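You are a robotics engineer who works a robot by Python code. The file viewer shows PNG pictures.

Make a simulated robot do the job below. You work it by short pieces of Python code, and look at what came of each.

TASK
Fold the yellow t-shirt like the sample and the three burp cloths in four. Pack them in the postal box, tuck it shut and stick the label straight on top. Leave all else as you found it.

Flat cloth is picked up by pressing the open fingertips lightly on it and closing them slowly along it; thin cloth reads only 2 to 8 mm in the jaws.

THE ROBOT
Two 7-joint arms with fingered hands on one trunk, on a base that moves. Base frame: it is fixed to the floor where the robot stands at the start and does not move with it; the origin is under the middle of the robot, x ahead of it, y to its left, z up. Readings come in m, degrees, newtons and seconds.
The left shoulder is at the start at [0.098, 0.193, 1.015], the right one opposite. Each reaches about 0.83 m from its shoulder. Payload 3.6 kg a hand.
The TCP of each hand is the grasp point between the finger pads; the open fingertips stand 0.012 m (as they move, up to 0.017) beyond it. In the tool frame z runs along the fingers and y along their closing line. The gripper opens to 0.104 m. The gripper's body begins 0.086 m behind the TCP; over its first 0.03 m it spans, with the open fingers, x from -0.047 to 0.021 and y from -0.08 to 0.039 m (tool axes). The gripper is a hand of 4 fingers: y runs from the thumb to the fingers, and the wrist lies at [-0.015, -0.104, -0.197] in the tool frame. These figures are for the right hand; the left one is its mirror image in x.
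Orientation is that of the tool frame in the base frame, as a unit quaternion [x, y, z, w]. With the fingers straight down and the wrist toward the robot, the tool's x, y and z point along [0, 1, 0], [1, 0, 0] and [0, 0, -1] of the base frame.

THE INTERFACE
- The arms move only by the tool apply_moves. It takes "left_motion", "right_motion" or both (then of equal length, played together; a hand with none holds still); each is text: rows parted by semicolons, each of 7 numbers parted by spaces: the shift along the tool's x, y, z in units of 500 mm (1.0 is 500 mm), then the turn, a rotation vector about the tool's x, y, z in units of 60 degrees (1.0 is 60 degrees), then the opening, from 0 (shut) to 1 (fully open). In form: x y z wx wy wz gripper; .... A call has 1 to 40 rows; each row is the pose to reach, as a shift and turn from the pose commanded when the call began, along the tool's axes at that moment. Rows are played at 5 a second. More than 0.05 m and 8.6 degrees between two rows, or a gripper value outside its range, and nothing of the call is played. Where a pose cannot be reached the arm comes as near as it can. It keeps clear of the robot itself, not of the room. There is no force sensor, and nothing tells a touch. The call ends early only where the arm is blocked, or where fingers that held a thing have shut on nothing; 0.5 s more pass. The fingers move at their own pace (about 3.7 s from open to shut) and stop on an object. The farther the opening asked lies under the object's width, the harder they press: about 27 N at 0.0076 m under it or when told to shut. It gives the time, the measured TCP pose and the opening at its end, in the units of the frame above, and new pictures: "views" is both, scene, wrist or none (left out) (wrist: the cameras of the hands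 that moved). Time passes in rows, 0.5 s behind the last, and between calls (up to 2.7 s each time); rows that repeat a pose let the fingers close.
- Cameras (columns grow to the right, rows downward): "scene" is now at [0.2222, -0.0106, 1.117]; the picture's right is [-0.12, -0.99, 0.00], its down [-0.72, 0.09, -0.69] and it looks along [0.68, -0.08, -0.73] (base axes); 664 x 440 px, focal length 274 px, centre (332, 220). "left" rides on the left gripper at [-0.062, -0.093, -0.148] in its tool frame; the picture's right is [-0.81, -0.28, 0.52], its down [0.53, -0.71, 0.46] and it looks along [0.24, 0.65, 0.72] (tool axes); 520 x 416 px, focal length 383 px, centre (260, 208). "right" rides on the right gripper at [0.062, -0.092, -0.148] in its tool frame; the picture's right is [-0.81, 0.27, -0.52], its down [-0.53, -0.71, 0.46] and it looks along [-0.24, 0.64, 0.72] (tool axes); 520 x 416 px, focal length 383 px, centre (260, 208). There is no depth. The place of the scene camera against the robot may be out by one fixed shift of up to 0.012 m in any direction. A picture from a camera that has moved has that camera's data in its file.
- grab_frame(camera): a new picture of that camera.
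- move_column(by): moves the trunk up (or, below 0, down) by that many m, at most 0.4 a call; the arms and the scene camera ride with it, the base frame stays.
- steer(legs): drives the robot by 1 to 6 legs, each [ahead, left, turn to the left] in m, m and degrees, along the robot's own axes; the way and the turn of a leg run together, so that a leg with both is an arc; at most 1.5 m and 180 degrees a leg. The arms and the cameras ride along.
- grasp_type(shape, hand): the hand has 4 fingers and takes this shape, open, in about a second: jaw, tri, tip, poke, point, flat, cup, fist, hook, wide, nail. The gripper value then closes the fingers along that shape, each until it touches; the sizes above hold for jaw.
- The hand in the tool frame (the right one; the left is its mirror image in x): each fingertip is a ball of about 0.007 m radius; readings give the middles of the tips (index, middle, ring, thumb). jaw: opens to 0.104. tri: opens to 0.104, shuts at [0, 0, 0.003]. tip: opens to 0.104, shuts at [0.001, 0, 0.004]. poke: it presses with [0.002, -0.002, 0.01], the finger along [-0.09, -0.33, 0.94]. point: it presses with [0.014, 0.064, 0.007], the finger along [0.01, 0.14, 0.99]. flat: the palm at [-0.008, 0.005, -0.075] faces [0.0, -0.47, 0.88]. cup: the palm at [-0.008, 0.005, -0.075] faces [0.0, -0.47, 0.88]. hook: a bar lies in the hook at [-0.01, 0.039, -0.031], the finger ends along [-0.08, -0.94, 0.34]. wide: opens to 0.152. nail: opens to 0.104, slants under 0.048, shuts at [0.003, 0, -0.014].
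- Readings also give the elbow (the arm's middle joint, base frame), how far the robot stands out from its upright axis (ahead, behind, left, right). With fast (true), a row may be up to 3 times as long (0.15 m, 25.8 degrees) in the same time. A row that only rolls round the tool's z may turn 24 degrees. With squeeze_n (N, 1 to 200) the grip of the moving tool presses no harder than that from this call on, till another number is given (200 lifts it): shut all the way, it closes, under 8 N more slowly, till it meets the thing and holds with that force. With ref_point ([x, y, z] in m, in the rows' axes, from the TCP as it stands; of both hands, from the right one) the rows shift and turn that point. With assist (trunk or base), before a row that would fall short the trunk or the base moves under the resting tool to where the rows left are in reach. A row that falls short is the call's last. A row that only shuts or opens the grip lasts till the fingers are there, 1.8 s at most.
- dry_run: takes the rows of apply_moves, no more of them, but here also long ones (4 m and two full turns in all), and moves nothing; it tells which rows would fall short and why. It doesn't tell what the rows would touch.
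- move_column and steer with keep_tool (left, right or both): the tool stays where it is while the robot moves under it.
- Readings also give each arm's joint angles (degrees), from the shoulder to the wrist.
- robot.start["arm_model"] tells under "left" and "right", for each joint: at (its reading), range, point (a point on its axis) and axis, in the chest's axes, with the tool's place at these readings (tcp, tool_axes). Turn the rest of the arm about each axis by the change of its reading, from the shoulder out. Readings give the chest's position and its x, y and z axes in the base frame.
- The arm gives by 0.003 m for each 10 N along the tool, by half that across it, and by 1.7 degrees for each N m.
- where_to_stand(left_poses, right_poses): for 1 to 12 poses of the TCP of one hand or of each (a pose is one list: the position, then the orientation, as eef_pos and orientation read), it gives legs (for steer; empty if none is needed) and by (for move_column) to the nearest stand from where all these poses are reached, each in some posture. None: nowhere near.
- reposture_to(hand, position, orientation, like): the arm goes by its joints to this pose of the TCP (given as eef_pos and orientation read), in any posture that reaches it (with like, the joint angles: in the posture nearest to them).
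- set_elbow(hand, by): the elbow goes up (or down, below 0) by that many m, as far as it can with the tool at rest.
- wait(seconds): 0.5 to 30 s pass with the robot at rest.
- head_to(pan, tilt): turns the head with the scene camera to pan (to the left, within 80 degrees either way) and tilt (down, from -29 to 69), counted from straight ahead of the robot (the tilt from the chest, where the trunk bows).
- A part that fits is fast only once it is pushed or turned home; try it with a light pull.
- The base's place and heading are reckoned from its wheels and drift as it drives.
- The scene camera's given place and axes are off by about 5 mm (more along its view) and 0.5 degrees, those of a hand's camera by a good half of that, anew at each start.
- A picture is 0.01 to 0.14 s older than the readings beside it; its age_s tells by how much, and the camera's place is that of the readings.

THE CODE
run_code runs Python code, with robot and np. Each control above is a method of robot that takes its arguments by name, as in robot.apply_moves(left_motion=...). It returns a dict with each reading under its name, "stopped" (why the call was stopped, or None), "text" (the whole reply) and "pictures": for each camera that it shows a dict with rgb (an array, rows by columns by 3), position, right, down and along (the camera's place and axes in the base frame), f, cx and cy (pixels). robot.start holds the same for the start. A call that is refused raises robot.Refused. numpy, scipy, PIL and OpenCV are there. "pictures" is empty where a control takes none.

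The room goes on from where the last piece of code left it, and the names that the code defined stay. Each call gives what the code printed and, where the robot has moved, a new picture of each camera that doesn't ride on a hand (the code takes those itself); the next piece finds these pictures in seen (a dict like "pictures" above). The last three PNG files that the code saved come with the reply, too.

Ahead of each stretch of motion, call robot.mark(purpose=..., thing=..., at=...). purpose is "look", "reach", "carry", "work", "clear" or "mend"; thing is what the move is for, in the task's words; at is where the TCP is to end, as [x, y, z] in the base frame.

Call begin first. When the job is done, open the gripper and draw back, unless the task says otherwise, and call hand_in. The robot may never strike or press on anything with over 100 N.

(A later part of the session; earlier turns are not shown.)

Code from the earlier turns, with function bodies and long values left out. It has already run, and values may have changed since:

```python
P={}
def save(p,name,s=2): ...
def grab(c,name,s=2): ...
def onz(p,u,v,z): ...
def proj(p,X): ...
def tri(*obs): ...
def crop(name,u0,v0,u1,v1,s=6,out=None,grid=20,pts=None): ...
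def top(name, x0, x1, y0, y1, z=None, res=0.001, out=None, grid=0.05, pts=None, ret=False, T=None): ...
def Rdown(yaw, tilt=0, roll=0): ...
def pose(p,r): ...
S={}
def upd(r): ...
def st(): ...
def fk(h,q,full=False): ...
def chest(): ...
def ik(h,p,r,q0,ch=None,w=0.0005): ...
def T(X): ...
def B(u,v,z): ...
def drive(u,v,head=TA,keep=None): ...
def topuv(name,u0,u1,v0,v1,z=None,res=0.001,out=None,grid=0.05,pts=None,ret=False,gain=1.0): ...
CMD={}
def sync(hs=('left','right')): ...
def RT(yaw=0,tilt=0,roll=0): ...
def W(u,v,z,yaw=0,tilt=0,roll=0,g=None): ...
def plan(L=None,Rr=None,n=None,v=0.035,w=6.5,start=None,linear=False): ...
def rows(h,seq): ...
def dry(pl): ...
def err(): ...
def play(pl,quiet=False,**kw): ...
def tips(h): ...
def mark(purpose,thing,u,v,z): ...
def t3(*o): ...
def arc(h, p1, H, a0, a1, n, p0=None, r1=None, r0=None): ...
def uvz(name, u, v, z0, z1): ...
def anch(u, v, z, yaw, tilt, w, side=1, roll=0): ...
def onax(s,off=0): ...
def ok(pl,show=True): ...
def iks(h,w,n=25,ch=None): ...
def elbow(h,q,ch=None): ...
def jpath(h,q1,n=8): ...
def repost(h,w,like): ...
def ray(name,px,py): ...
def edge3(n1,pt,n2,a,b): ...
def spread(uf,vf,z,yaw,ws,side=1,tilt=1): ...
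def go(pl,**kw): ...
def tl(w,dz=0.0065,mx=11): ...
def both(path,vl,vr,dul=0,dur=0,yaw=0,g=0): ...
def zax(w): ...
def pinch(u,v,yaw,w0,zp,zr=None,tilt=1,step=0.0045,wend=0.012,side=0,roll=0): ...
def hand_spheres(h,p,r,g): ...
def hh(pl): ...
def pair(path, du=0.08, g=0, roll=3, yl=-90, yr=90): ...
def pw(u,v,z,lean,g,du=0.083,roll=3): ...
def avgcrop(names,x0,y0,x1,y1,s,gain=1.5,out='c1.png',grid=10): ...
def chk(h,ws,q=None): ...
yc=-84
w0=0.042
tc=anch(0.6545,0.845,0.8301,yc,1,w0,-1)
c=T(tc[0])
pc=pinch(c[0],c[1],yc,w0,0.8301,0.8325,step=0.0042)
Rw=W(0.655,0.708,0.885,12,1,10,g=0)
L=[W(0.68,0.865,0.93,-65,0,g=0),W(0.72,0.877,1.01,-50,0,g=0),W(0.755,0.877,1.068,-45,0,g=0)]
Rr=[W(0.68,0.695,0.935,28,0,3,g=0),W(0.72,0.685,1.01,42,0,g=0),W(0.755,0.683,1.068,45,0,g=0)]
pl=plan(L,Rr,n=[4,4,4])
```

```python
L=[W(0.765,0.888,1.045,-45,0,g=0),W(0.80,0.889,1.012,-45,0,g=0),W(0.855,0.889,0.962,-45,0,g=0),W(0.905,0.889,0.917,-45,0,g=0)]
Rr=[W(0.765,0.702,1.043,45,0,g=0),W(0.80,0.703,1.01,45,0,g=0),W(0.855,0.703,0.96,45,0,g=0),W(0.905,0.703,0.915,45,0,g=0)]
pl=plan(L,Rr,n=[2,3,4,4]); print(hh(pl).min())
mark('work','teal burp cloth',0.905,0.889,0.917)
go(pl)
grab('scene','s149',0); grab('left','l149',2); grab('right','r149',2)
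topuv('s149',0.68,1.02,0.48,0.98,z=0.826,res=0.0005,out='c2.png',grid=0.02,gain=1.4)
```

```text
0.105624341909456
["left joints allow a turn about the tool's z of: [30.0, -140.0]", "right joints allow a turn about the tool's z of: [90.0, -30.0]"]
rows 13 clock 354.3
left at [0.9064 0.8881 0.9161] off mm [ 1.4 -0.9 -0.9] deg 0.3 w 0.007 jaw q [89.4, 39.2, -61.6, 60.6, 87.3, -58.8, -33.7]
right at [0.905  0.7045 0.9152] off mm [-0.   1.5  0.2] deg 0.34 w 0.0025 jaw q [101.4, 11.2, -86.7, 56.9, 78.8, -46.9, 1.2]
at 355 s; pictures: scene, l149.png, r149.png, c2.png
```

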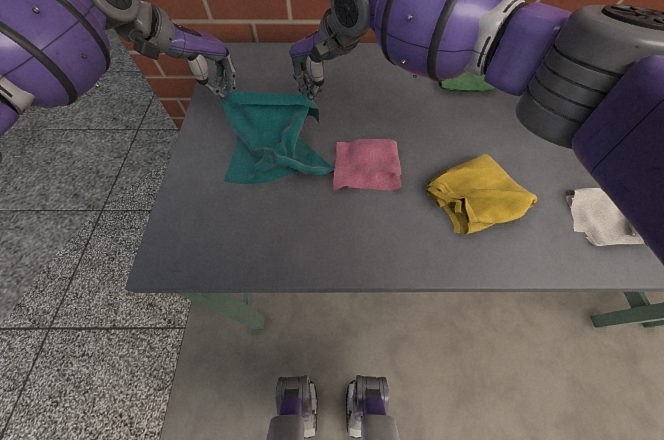

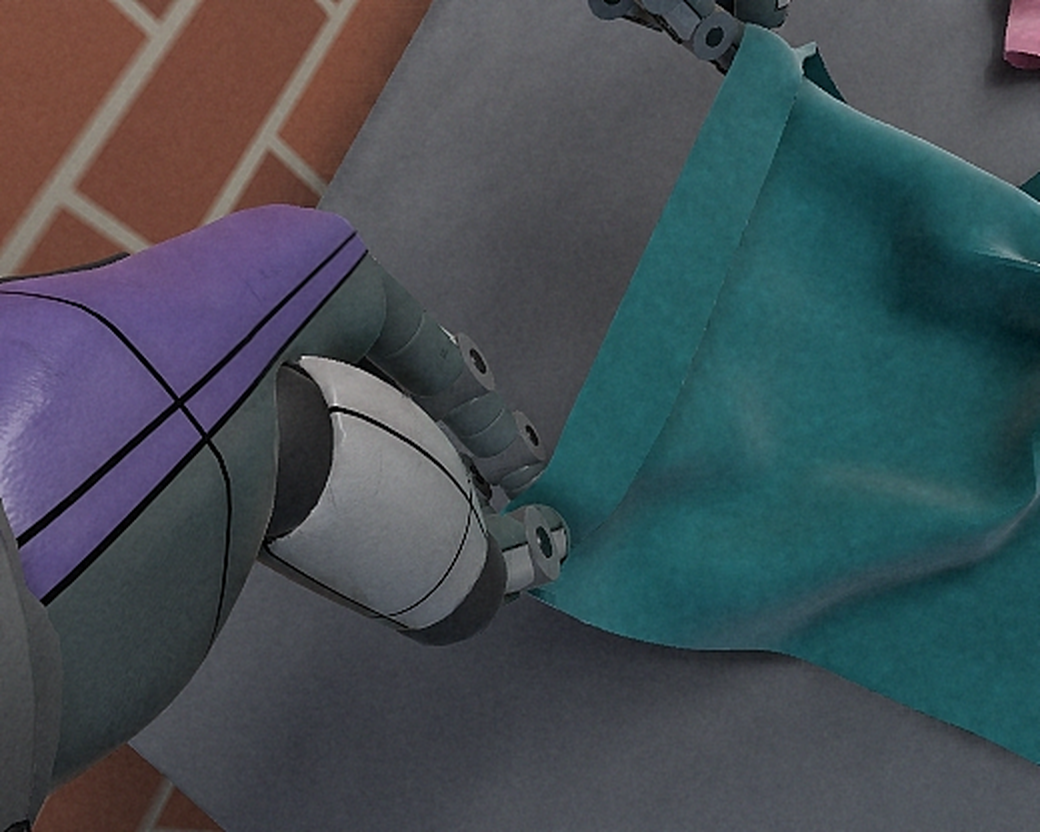

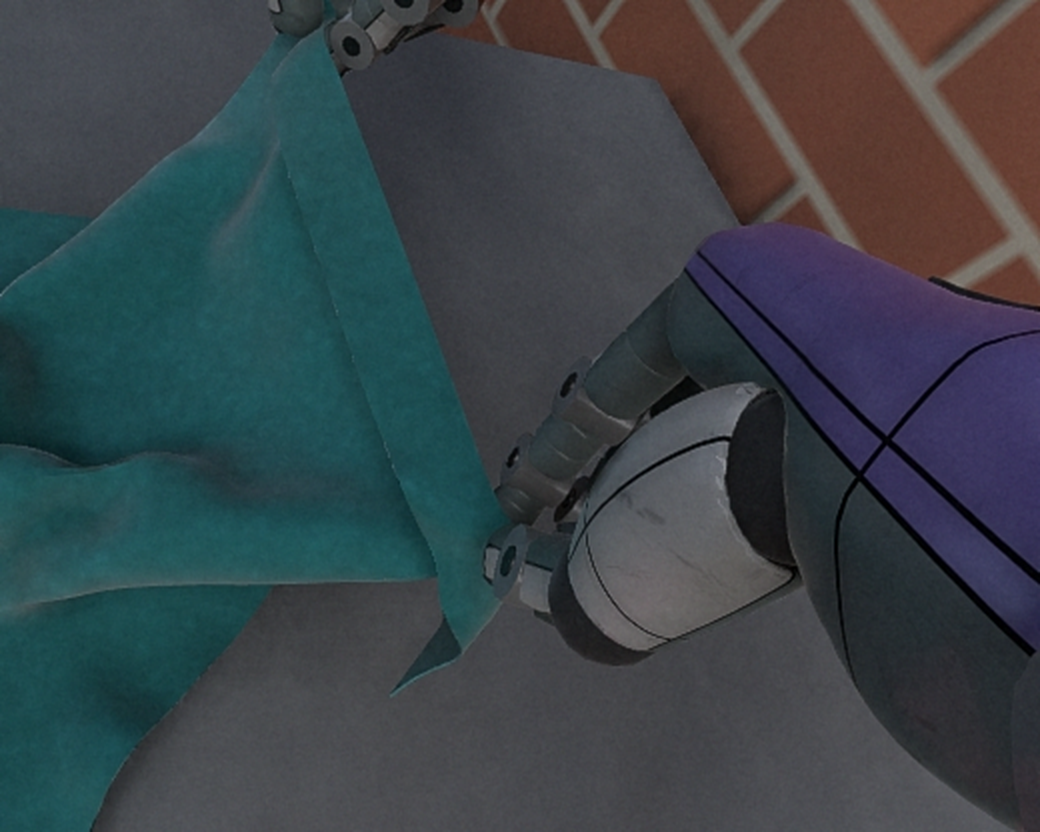

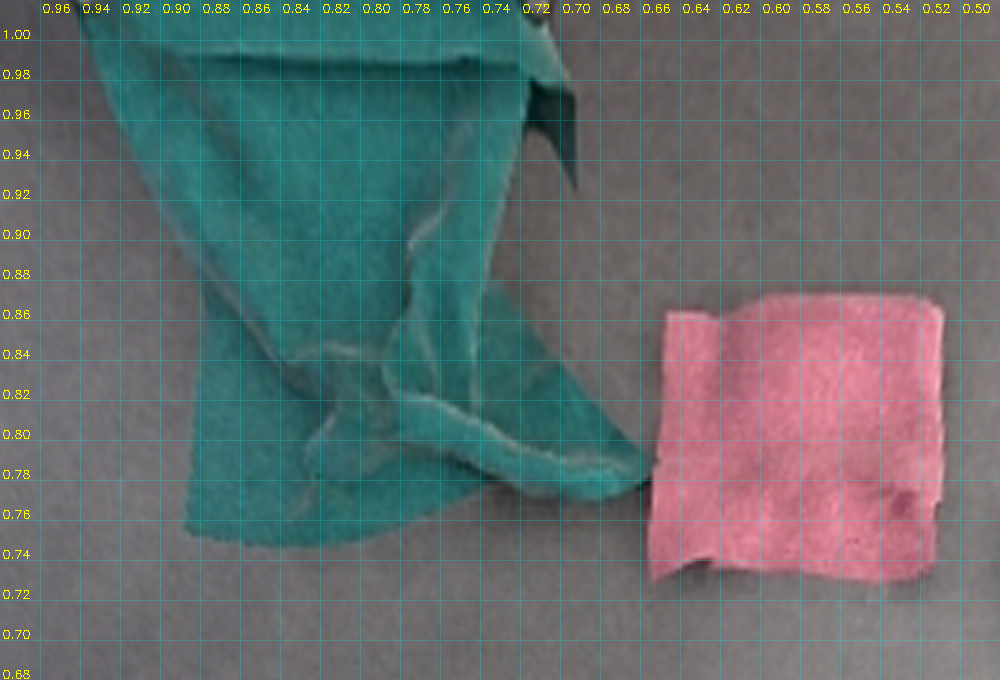

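```python
L=[W(0.85,0.892,0.975,-45,0,g=0),W(0.79,0.897,1.04,-45,0,g=0),W(0.765,0.90,1.075,-45,0,g=0)]
Rr=[W(0.85,0.708,0.975,25,0,g=0),W(0.79,0.714,1.04,0,0,g=0),W(0.765,0.717,1.075,-15,0,g=0)]
pl=plan(L,Rr,n=[4,4,4]); print(hh(pl).min())
mark('mend','teal burp cloth',0.765,0.90,1.075)
go(pl)
grab('scene','s150',0); grab('left','l150',2); grab('right','r150',2)
crop('s150',150,40,410,210,4,out='c1.png',grid=20)
```

```text
0.08415410378431215
["left joints allow a turn about the tool's z of: [150.0, -80.0]", "right joints allow a turn about the tool's z of: [80.0, -170.0]"]
rows 12 clock 357.4
left at [0.7647 0.8995 1.0737] off mm [-0.3 -0.5 -1.3] deg 0.3 w 0.007 jaw q [95.2, 65.8, -55.4, 105.9, 91.8, -71.8, -7.5]
right at [0.764  0.7181 1.0749] off mm [-1.   1.1 -0.1] deg 0.36 w 0.0024 jaw q [120.6, 9.7, -86.4, 98.8, 60.6, -101.4, 99.8]
at 359 s; pictures: scene, l150.png, r150.png, c1.png
```

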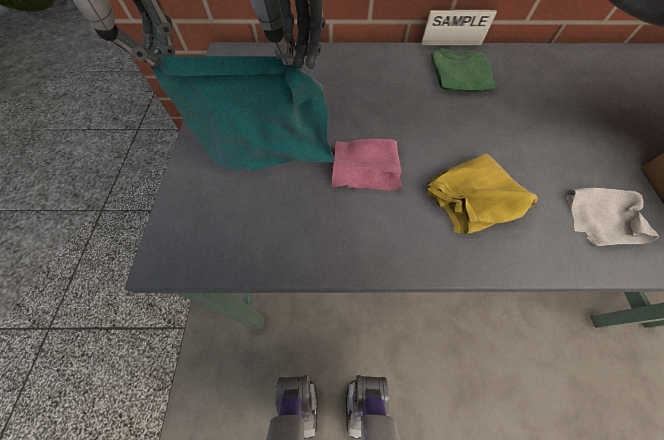

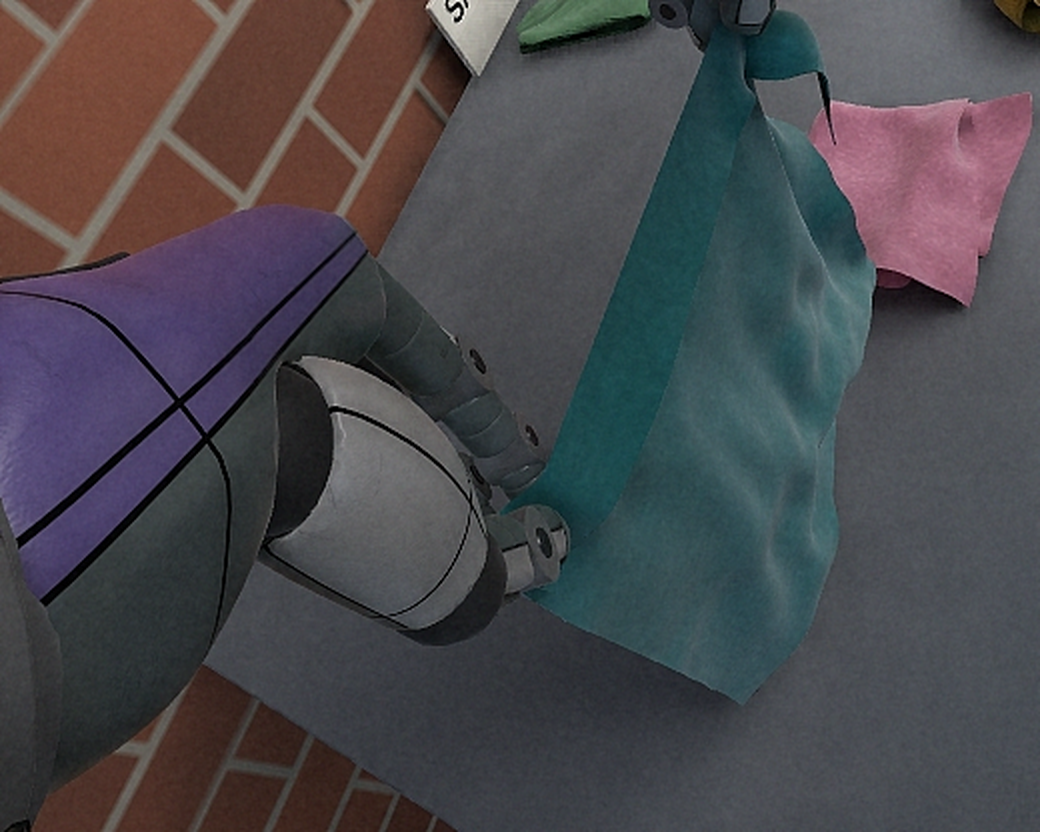

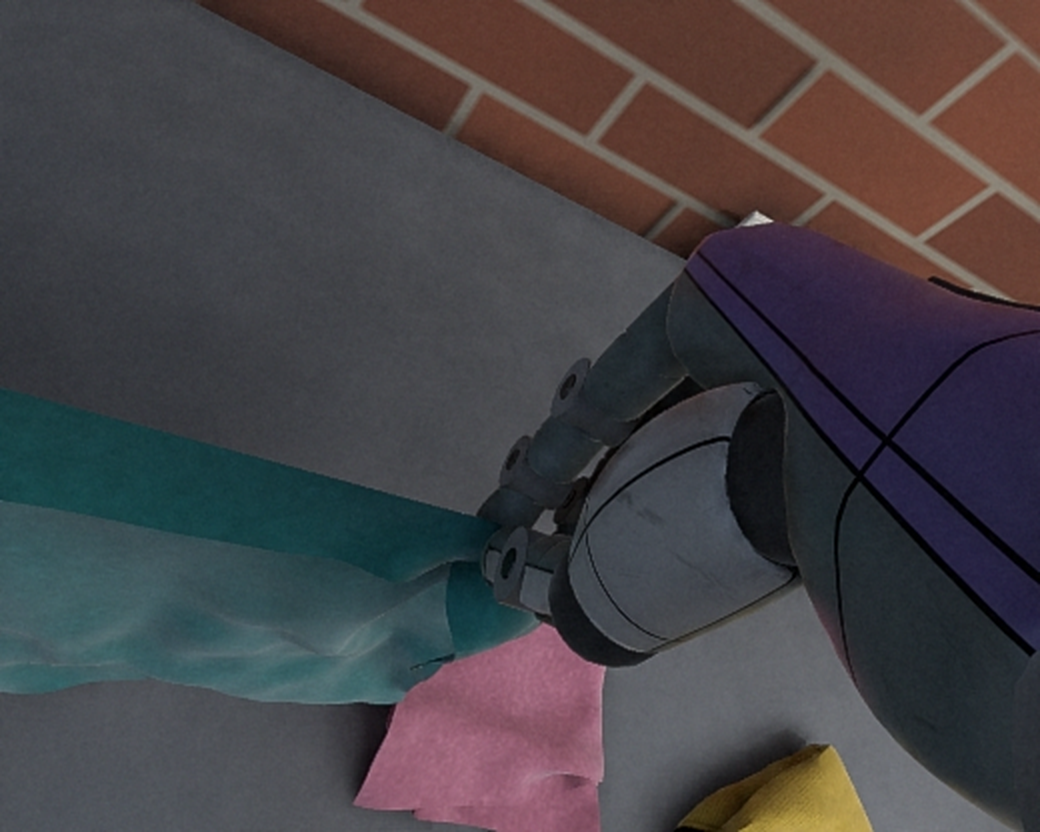

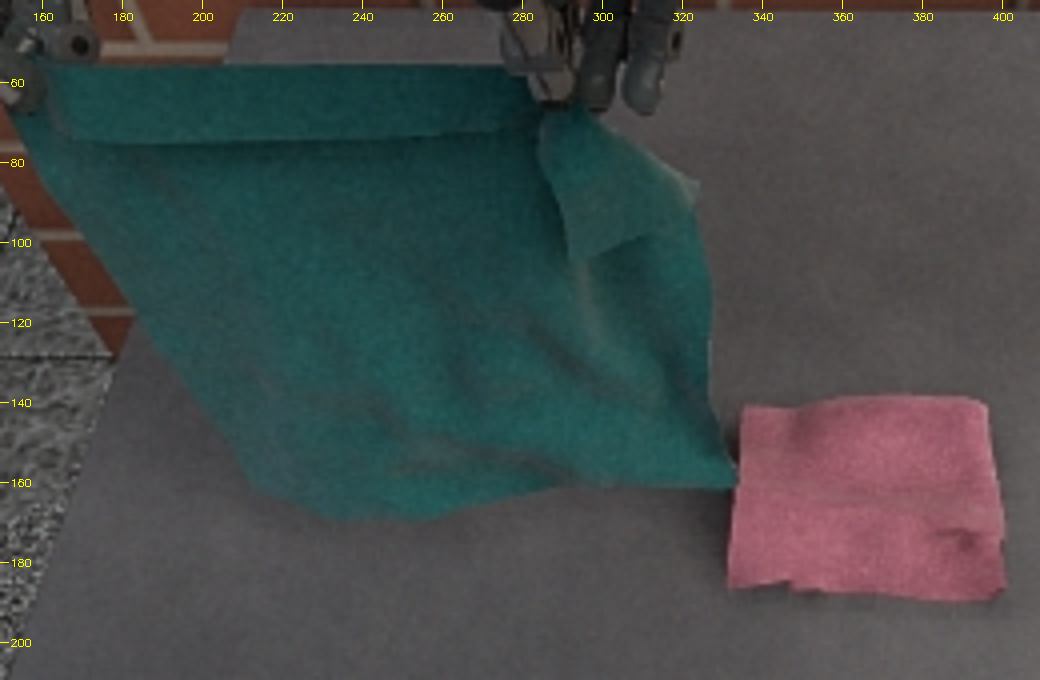

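```python
L=[W(0.772,0.898,1.05,-45,0,g=0),W(0.805,0.896,1.013,-45,0,g=0),W(0.857,0.895,0.962,-45,0,g=0),W(0.905,0.895,0.917,-45,0,g=0)]
Rr=[W(0.772,0.715,1.05,-15,0,g=0),W(0.805,0.713,1.013,-12,0,g=0),W(0.857,0.712,0.962,-10,0,g=0),W(0.905,0.712,0.917,-8,0,g=0)]
pl=plan(L,Rr,n=[2,3,4,4]); print(hh(pl).min())
mark('work','teal burp cloth',0.905,0.895,0.917)
go(pl)
grab('scene','s151',0); grab('left','l151',2); grab('right','r151',2)
topuv('s151',0.68,1.02,0.48,0.98,z=0.826,res=0.0005,out='c2.png',grid=0.02,gain=1.4)
```

```text
0.08415410378431226
["left joints allow a turn about the tool's z of: [30.0, -90.0]", "right joints allow a turn about the tool's z of: [40.0, -80.0]"]
rows 13 clock 361.8
left at [0.9055 0.8947 0.9163] off mm [ 0.5 -0.3 -0.7] deg 0.3 w 0.007 jaw q [89.5, 39.9, -61.6, 60.6, 87.9, -59.0, -34.4]
right at [0.9039 0.7127 0.916 ] off mm [-1.1  0.7 -1. ] deg 0.2 w 0.0024 jaw q [105.7, 1.9, -96.1, 59.9, 49.5, -68.4, 77.0]
at 362 s; pictures: scene, l151.png, r151.png, c2.png
```

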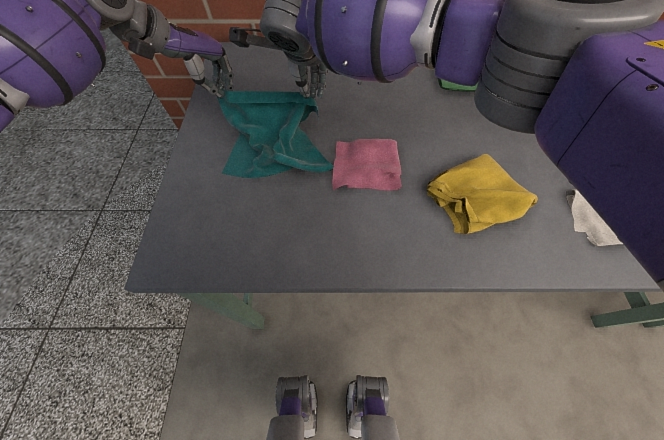

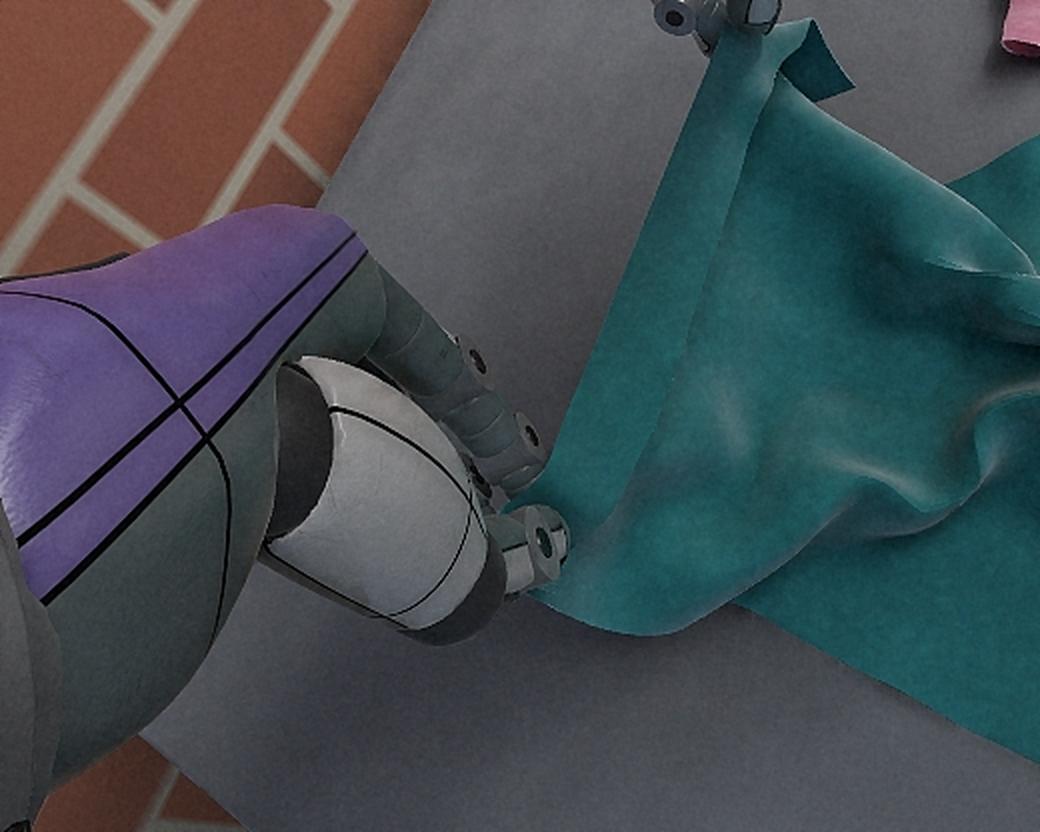

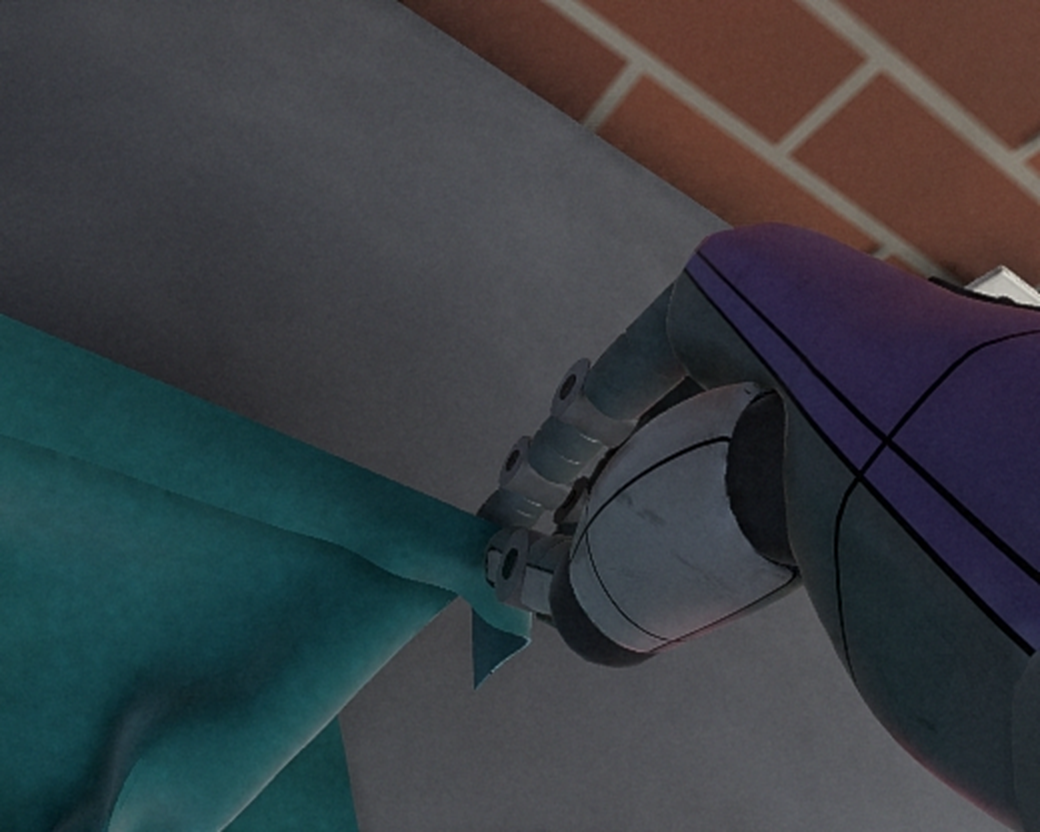

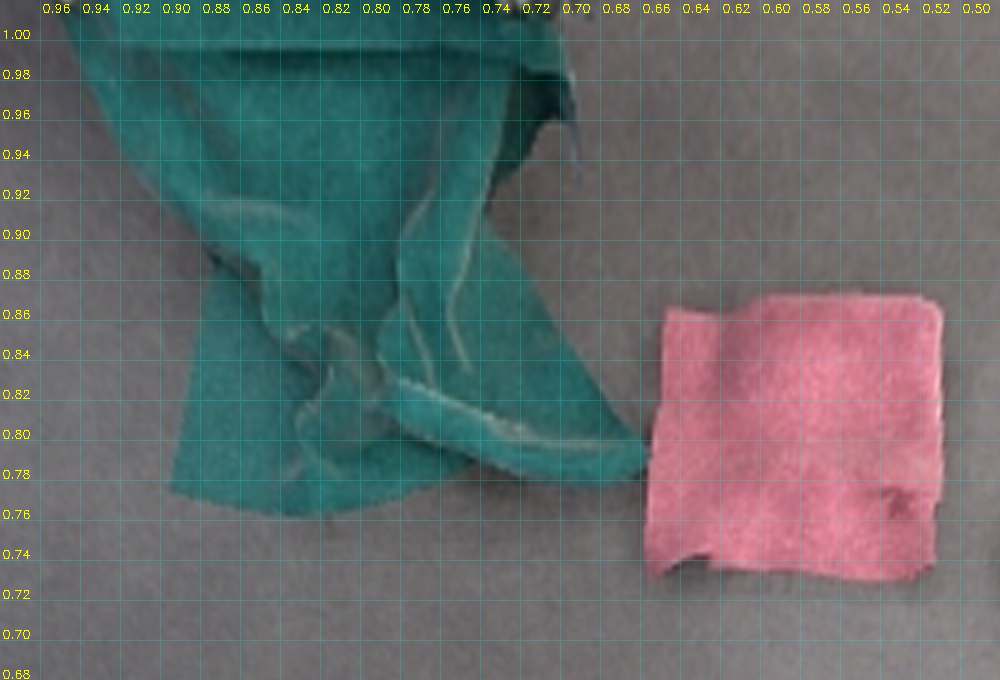

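```python
mark('work','teal burp cloth',0.975,0.895,0.917)
drive(0.328,0.66); sync(); 
for h in ('left','right'): CMD[h][2]=0.0
err()
grab('scene','s152',0)
topuv('s152',0.68,1.10,0.48,0.98,z=0.826,res=0.0005,out='c2.png',grid=0.02,gain=1.4)
print(S['robot x, y, heading'], T(np.r_[S['robot x, y, heading'][:2],0]))
```

```text
base [0.3255 0.6626] 8.0 None
left at [0.9718 0.8977 0.9163] off mm [0. 0. 0.] deg 0.0 w 0.007 jaw q [89.5, 39.9, -61.6, 60.6, 87.8, -58.9, -34.3]
right at [0.9716 0.7163 0.9165] off mm [0. 0. 0.] deg 0.0 w 0.0024 jaw q [105.7, 1.8, -96.1, 59.7, 49.4, -68.3, 77.0]
[0.2387, 0.6986, 8.0] [0.3255 0.6626 0.    ]
at 364 s; pictures: scene, c2.png
```

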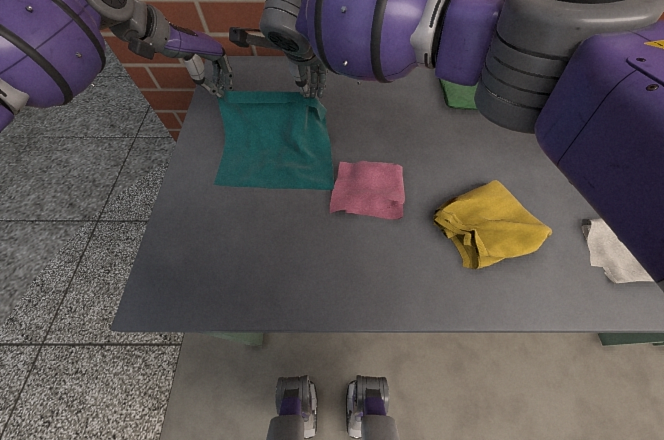

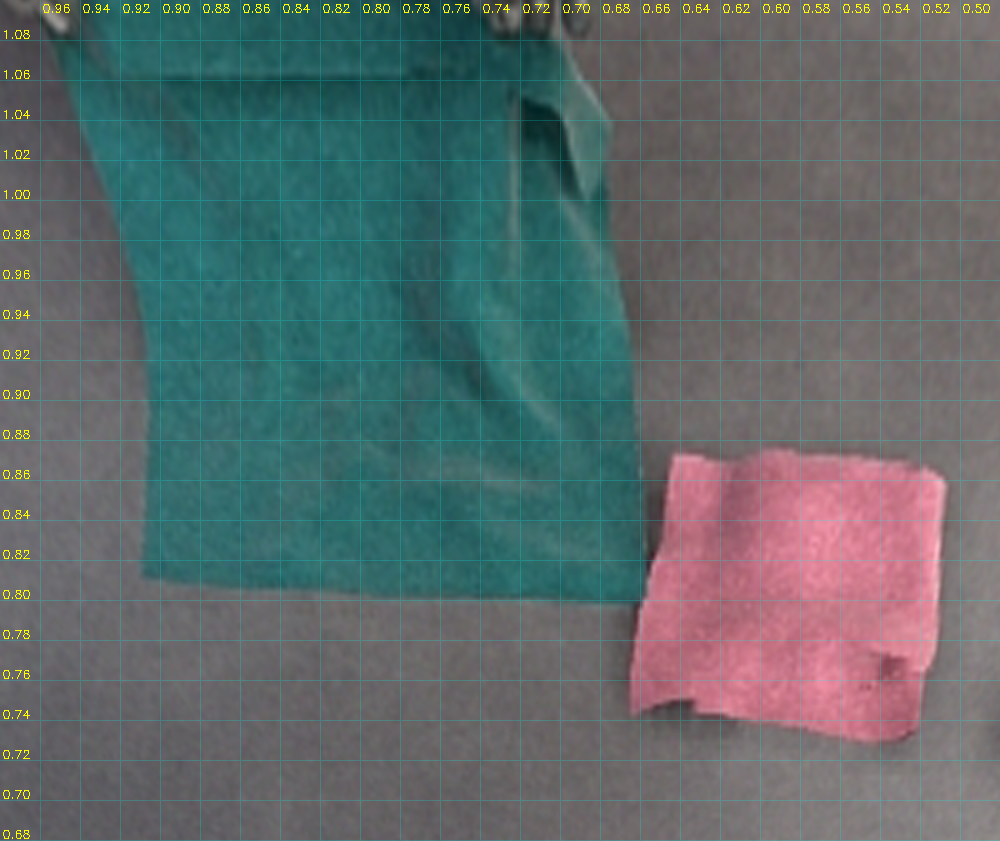

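```python
vl,vr=0.897,0.714
pp=[(0.988,0.878,0),(0.992,0.858,0),(0.955,0.882,0),(0.895,0.892,-5),(0.84,0.888,-15),(0.812,0.882,-25)]
L=[W(p[0]+0.003,vl,p[1],-45+25*i/5,p[2],g=0) for i,p in enumerate(pp)]
Rr=[W(p[0],vr,p[1],-8+18*i/5,p[2],g=0) for i,p in enumerate(pp)]
pl=plan(L,Rr,n=[3,2,3,3,3,3]); print(hh(pl).min())
mark('work','teal burp cloth',0.815,vl,0.882)
go(pl)
grab('scene','s153',0); grab('left','l153',2); grab('right','r153',2)
topuv('s153',0.70,1.04,0.50,1.0,z=0.826,res=0.0005,out='c2.png',grid=0.02,gain=1.4)
```

```text
0.033169105558571735
["left joints allow a turn about the tool's z of: [90.0, -60.0]", "right joints allow a turn about the tool's z of: [80.0, -90.0]"]
rows 17 clock 367.7
left at [0.8152 0.8966 0.8817] off mm [ 0.2 -0.4 -0.3] deg 0.38 w 0.007 jaw q [85.7, 52.3, -70.4, 96.5, 68.4, -77.6, 22.1]
right at [0.8119 0.7145 0.8816] off mm [-0.1  0.5 -0.4] deg 0.21 w 0.0024 jaw q [100.3, 11.5, -91.1, 82.7, 66.4, -79.3, 63.6]
at 368 s; pictures: scene, l153.png, r153.png, c2.png
```

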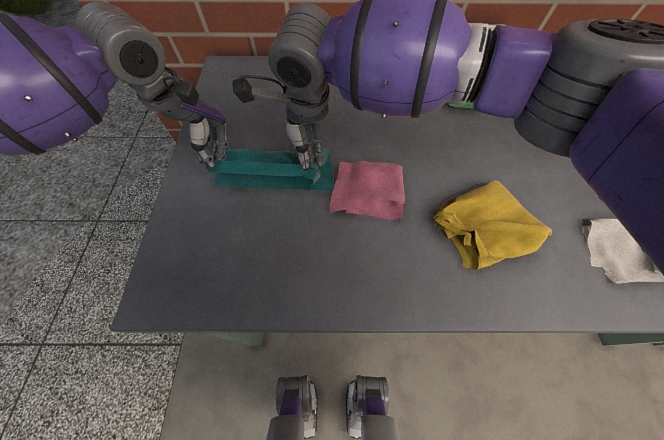

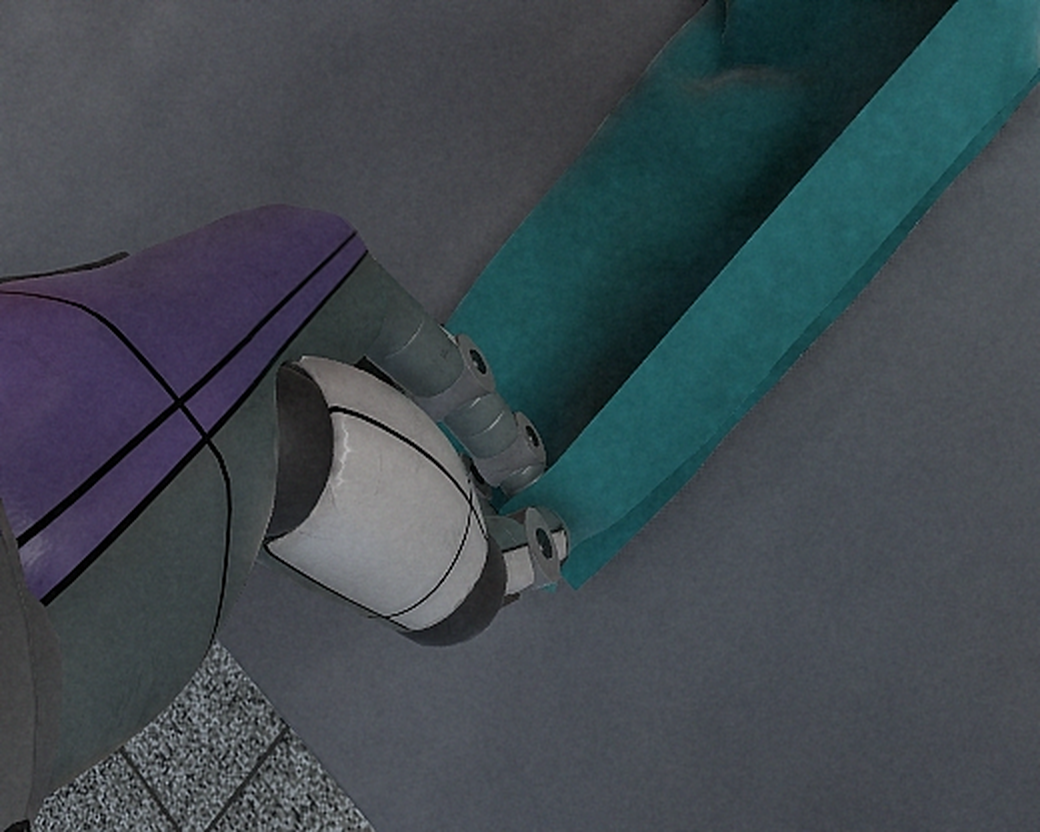

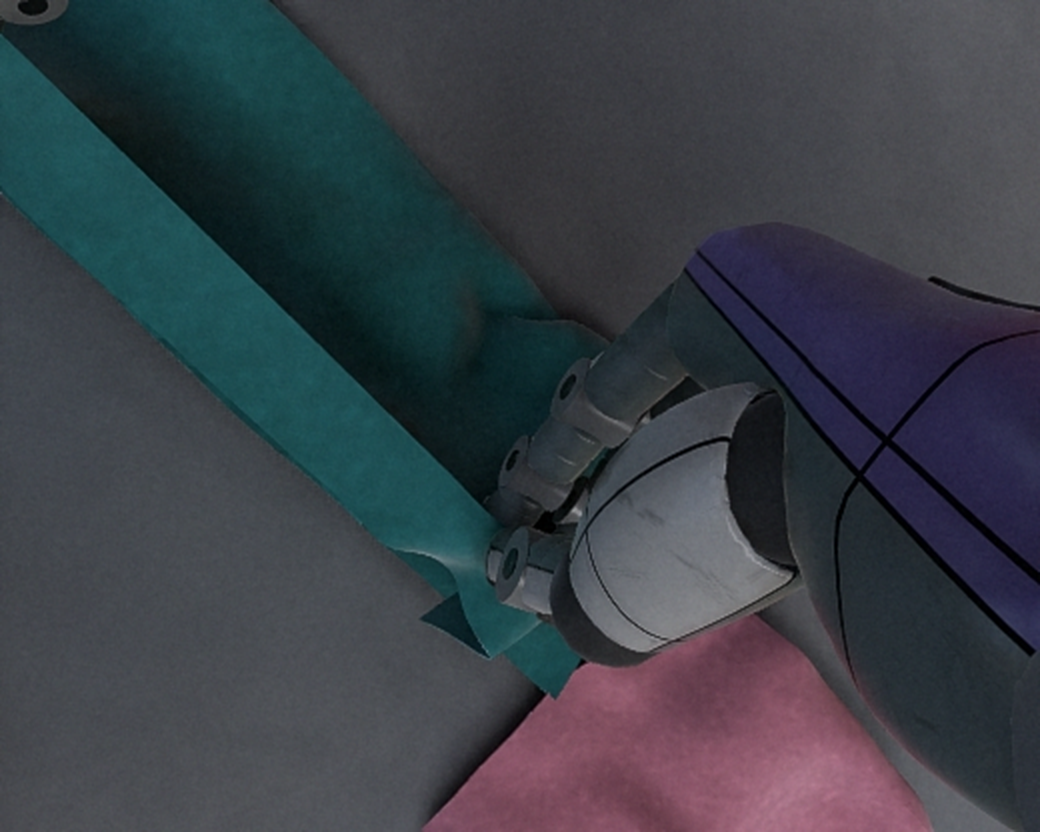

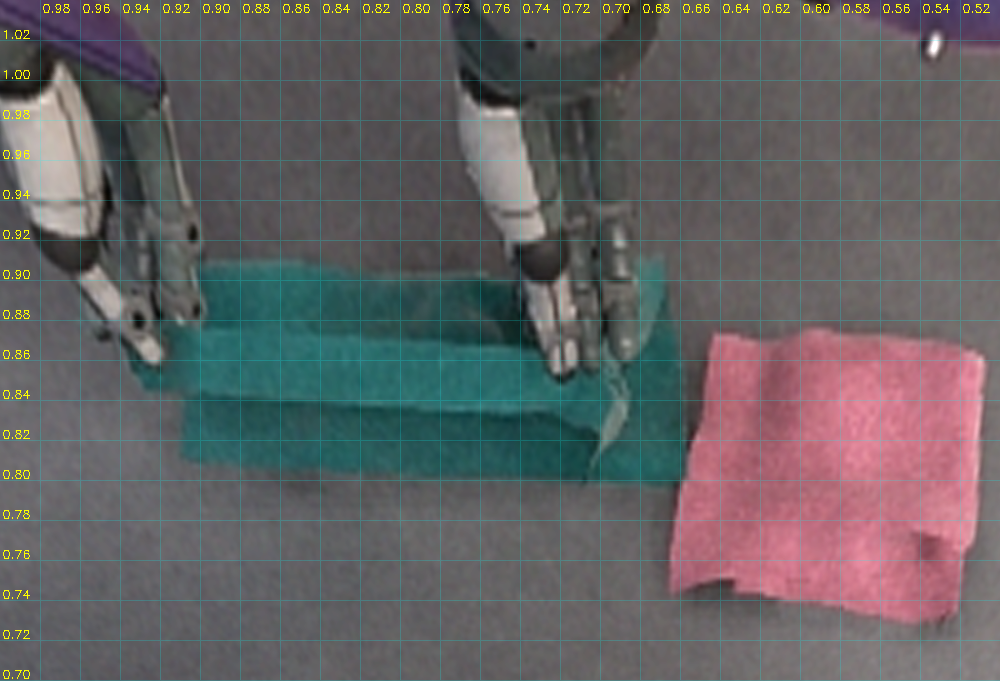

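```python
L=[W(0.812,0.886,0.876,-22,-27,g=0),W(0.817,0.891,0.856,-22,-25,g=0),W(0.828,0.898,0.840,-22,-15,g=0)]
Rr=[W(0.806,0.703,0.878,34,-27,g=0),W(0.811,0.708,0.857,36,-25,g=0),W(0.822,0.716,0.840,36,-15,g=0)]
pl=plan(L,Rr,n=[4,2,3]); print(hh(pl).min())
mark('work','teal burp cloth',0.828,0.898,0.84)
go(pl)
grab('scene','s154',0); grab('left','l154',2); grab('right','r154',2)
topuv('s154',0.70,1.0,0.50,1.0,z=0.828,res=0.0005,out='c2.png',grid=0.02,gain=1.4)
print(tips('left'));print(tips('right'))
```

```text
0.03574147354585848
["left joints allow a turn about the tool's z of: [100.0, -160.0]", "right joints allow a turn about the tool's z of: [100.0, -80.0]"]
rows 9 clock 369.9
left at [0.8283 0.8974 0.8398] off mm [ 0.3 -0.6 -0.2] deg 0.31 w 0.007 jaw q [79.9, 55.3, -72.0, 97.8, 61.9, -61.6, 21.5]
right at [0.8222 0.7163 0.8403] off mm [0.2 0.3 0.3] deg 0.31 w 0.0024 jaw q [96.1, 15.3, -94.0, 85.4, 59.1, -62.9, 40.9]
[[0.8366 0.8876 0.8312]
 [0.8386 0.9045 0.8366]
 [0.8439 0.9208 0.8375]
 [0.8282 0.8947 0.8406]]
[[0.8261 0.7262 0.8329]
 [0.8307 0.7087 0.8381]
 [0.8405 0.6962 0.8397]
 [0.8219 0.7171 0.8403]]
at 370 s; pictures: scene, l154.png, r154.png, c2.png
```

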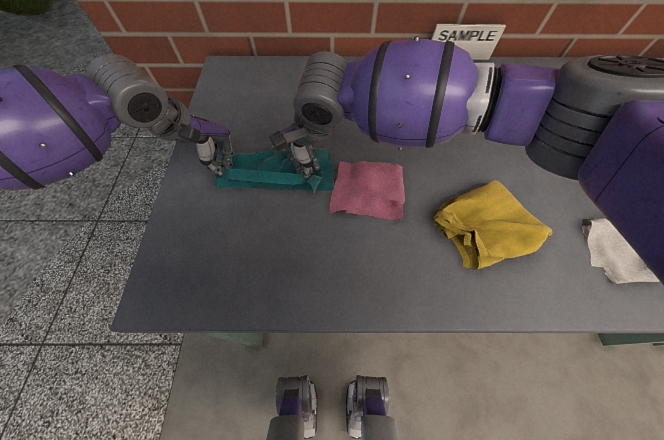

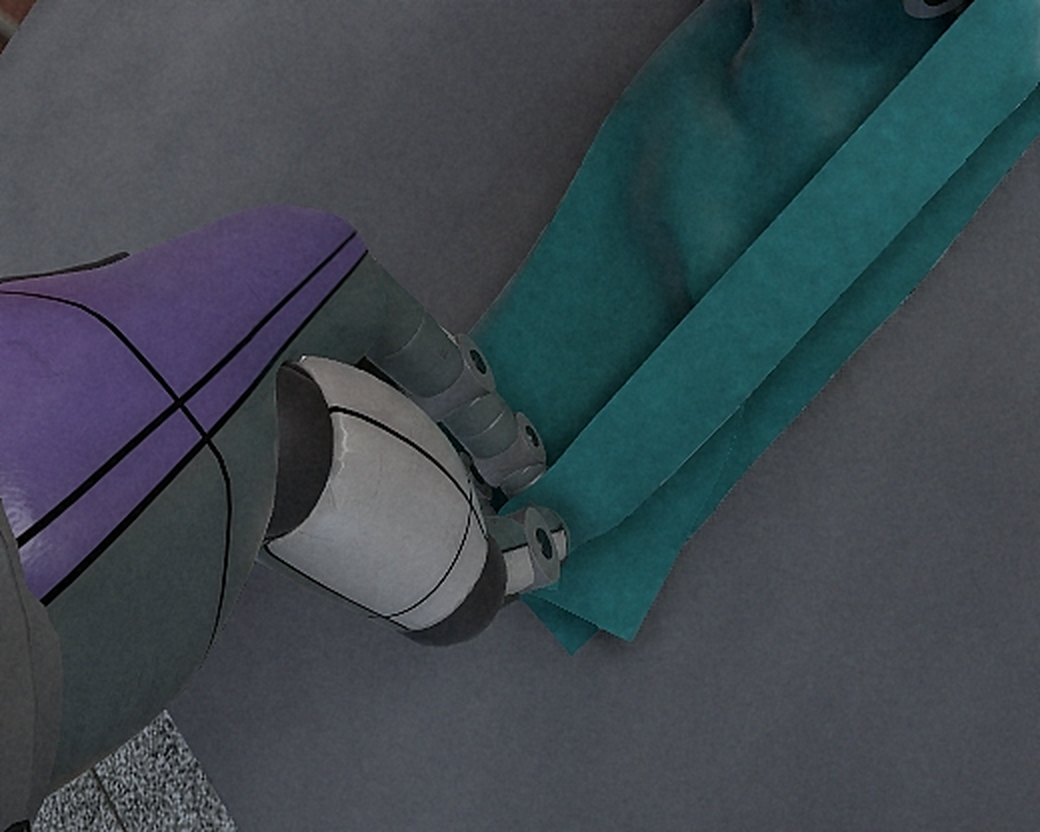

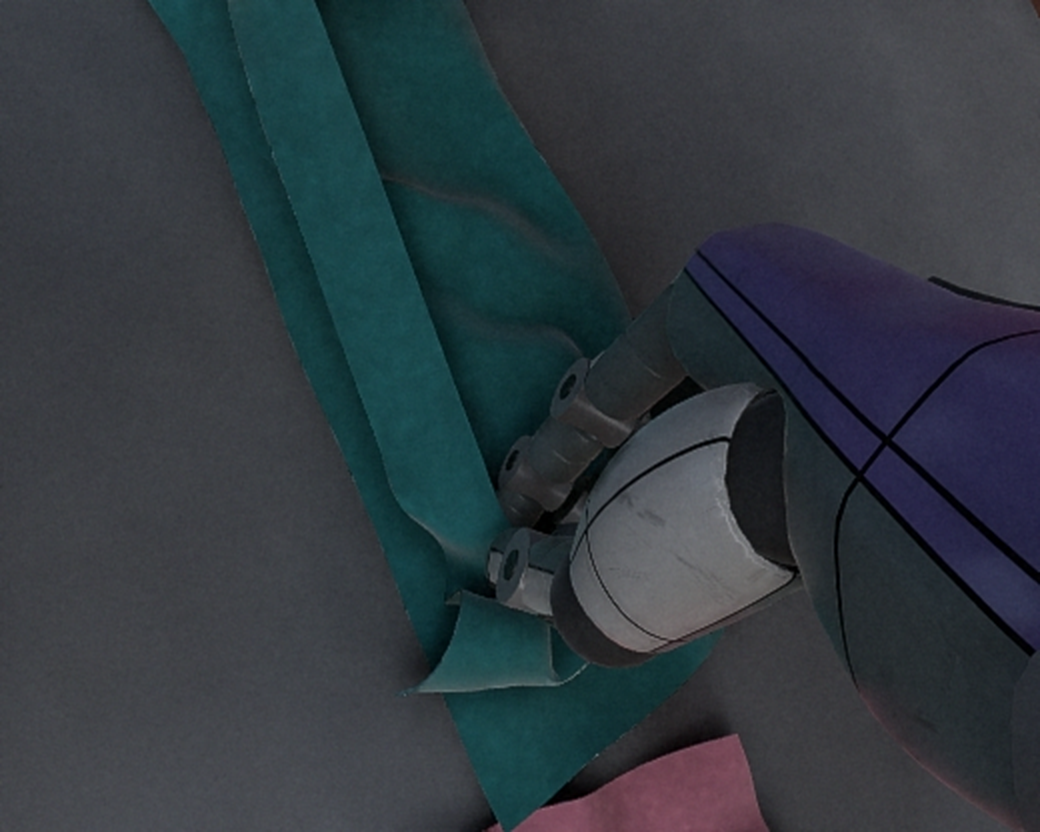

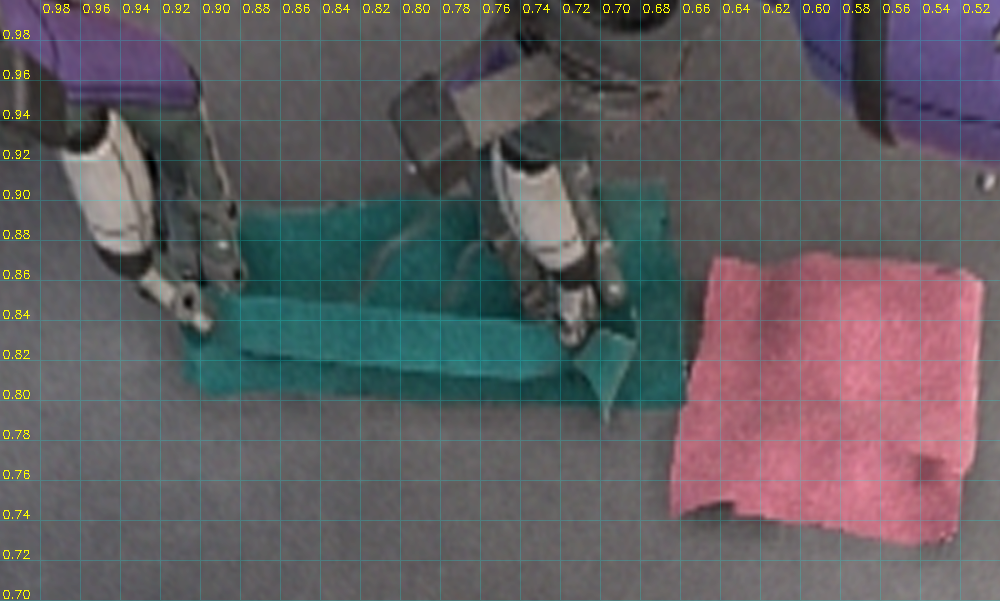

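```python
st()
grab('scene','s200',0); grab('left','l200',0); grab('right','r200',0)
from PIL import Image
for n in ('s200','l200','r200'):
    im=Image.fromarray(P[n]['rgb']); im=im.resize((im.width*2,im.height*2),Image.LANCZOS); im.save(n+'.png')
print(tips('left'),tips('right'))
```

```text
clock 369.9
stopped None
left_eef_pos [0.7076, 0.9954, 0.8398]
left_orientation [0.784, 0.607, -0.081, -0.105]
left_width 0.007
left_joint angles [79.9, 55.3, -72.0, 97.8, 61.9, -61.6, 21.5]
left_elbow [0.412, 1.156, 1.107]
right_eef_pos [0.7245, 0.815, 0.8403]
right_orientation [0.392, 0.91, -0.121, -0.054]
right_width 0.0024
right_joint angles [96.1, 15.3, -94.0, 85.4, 59.1, -62.9, 40.9]
right_elbow [0.621, 0.497, 1.115]
robot x, y, heading [0.239, 0.6986, 8.0]
chest position [0.2806, 0.7016, 1.2207]
trunk travel left (down, up) [-0.443, 0.093]
stands out [0.57, 0.26, 0.51, 0.31]
[[0.8366 0.8876 0.8312]
 [0.8386 0.9045 0.8366]
 [0.8439 0.9208 0.8375]
 [0.8282 0.8947 0.8406]] [[0.8261 0.7262 0.8329]
 [0.8307 0.7087 0.8381]
 [0.8405 0.6962 0.8397]
 [0.8219 0.7171 0.8403]]
at 370 s; pictures: s200.png, l200.png, r200.png
```

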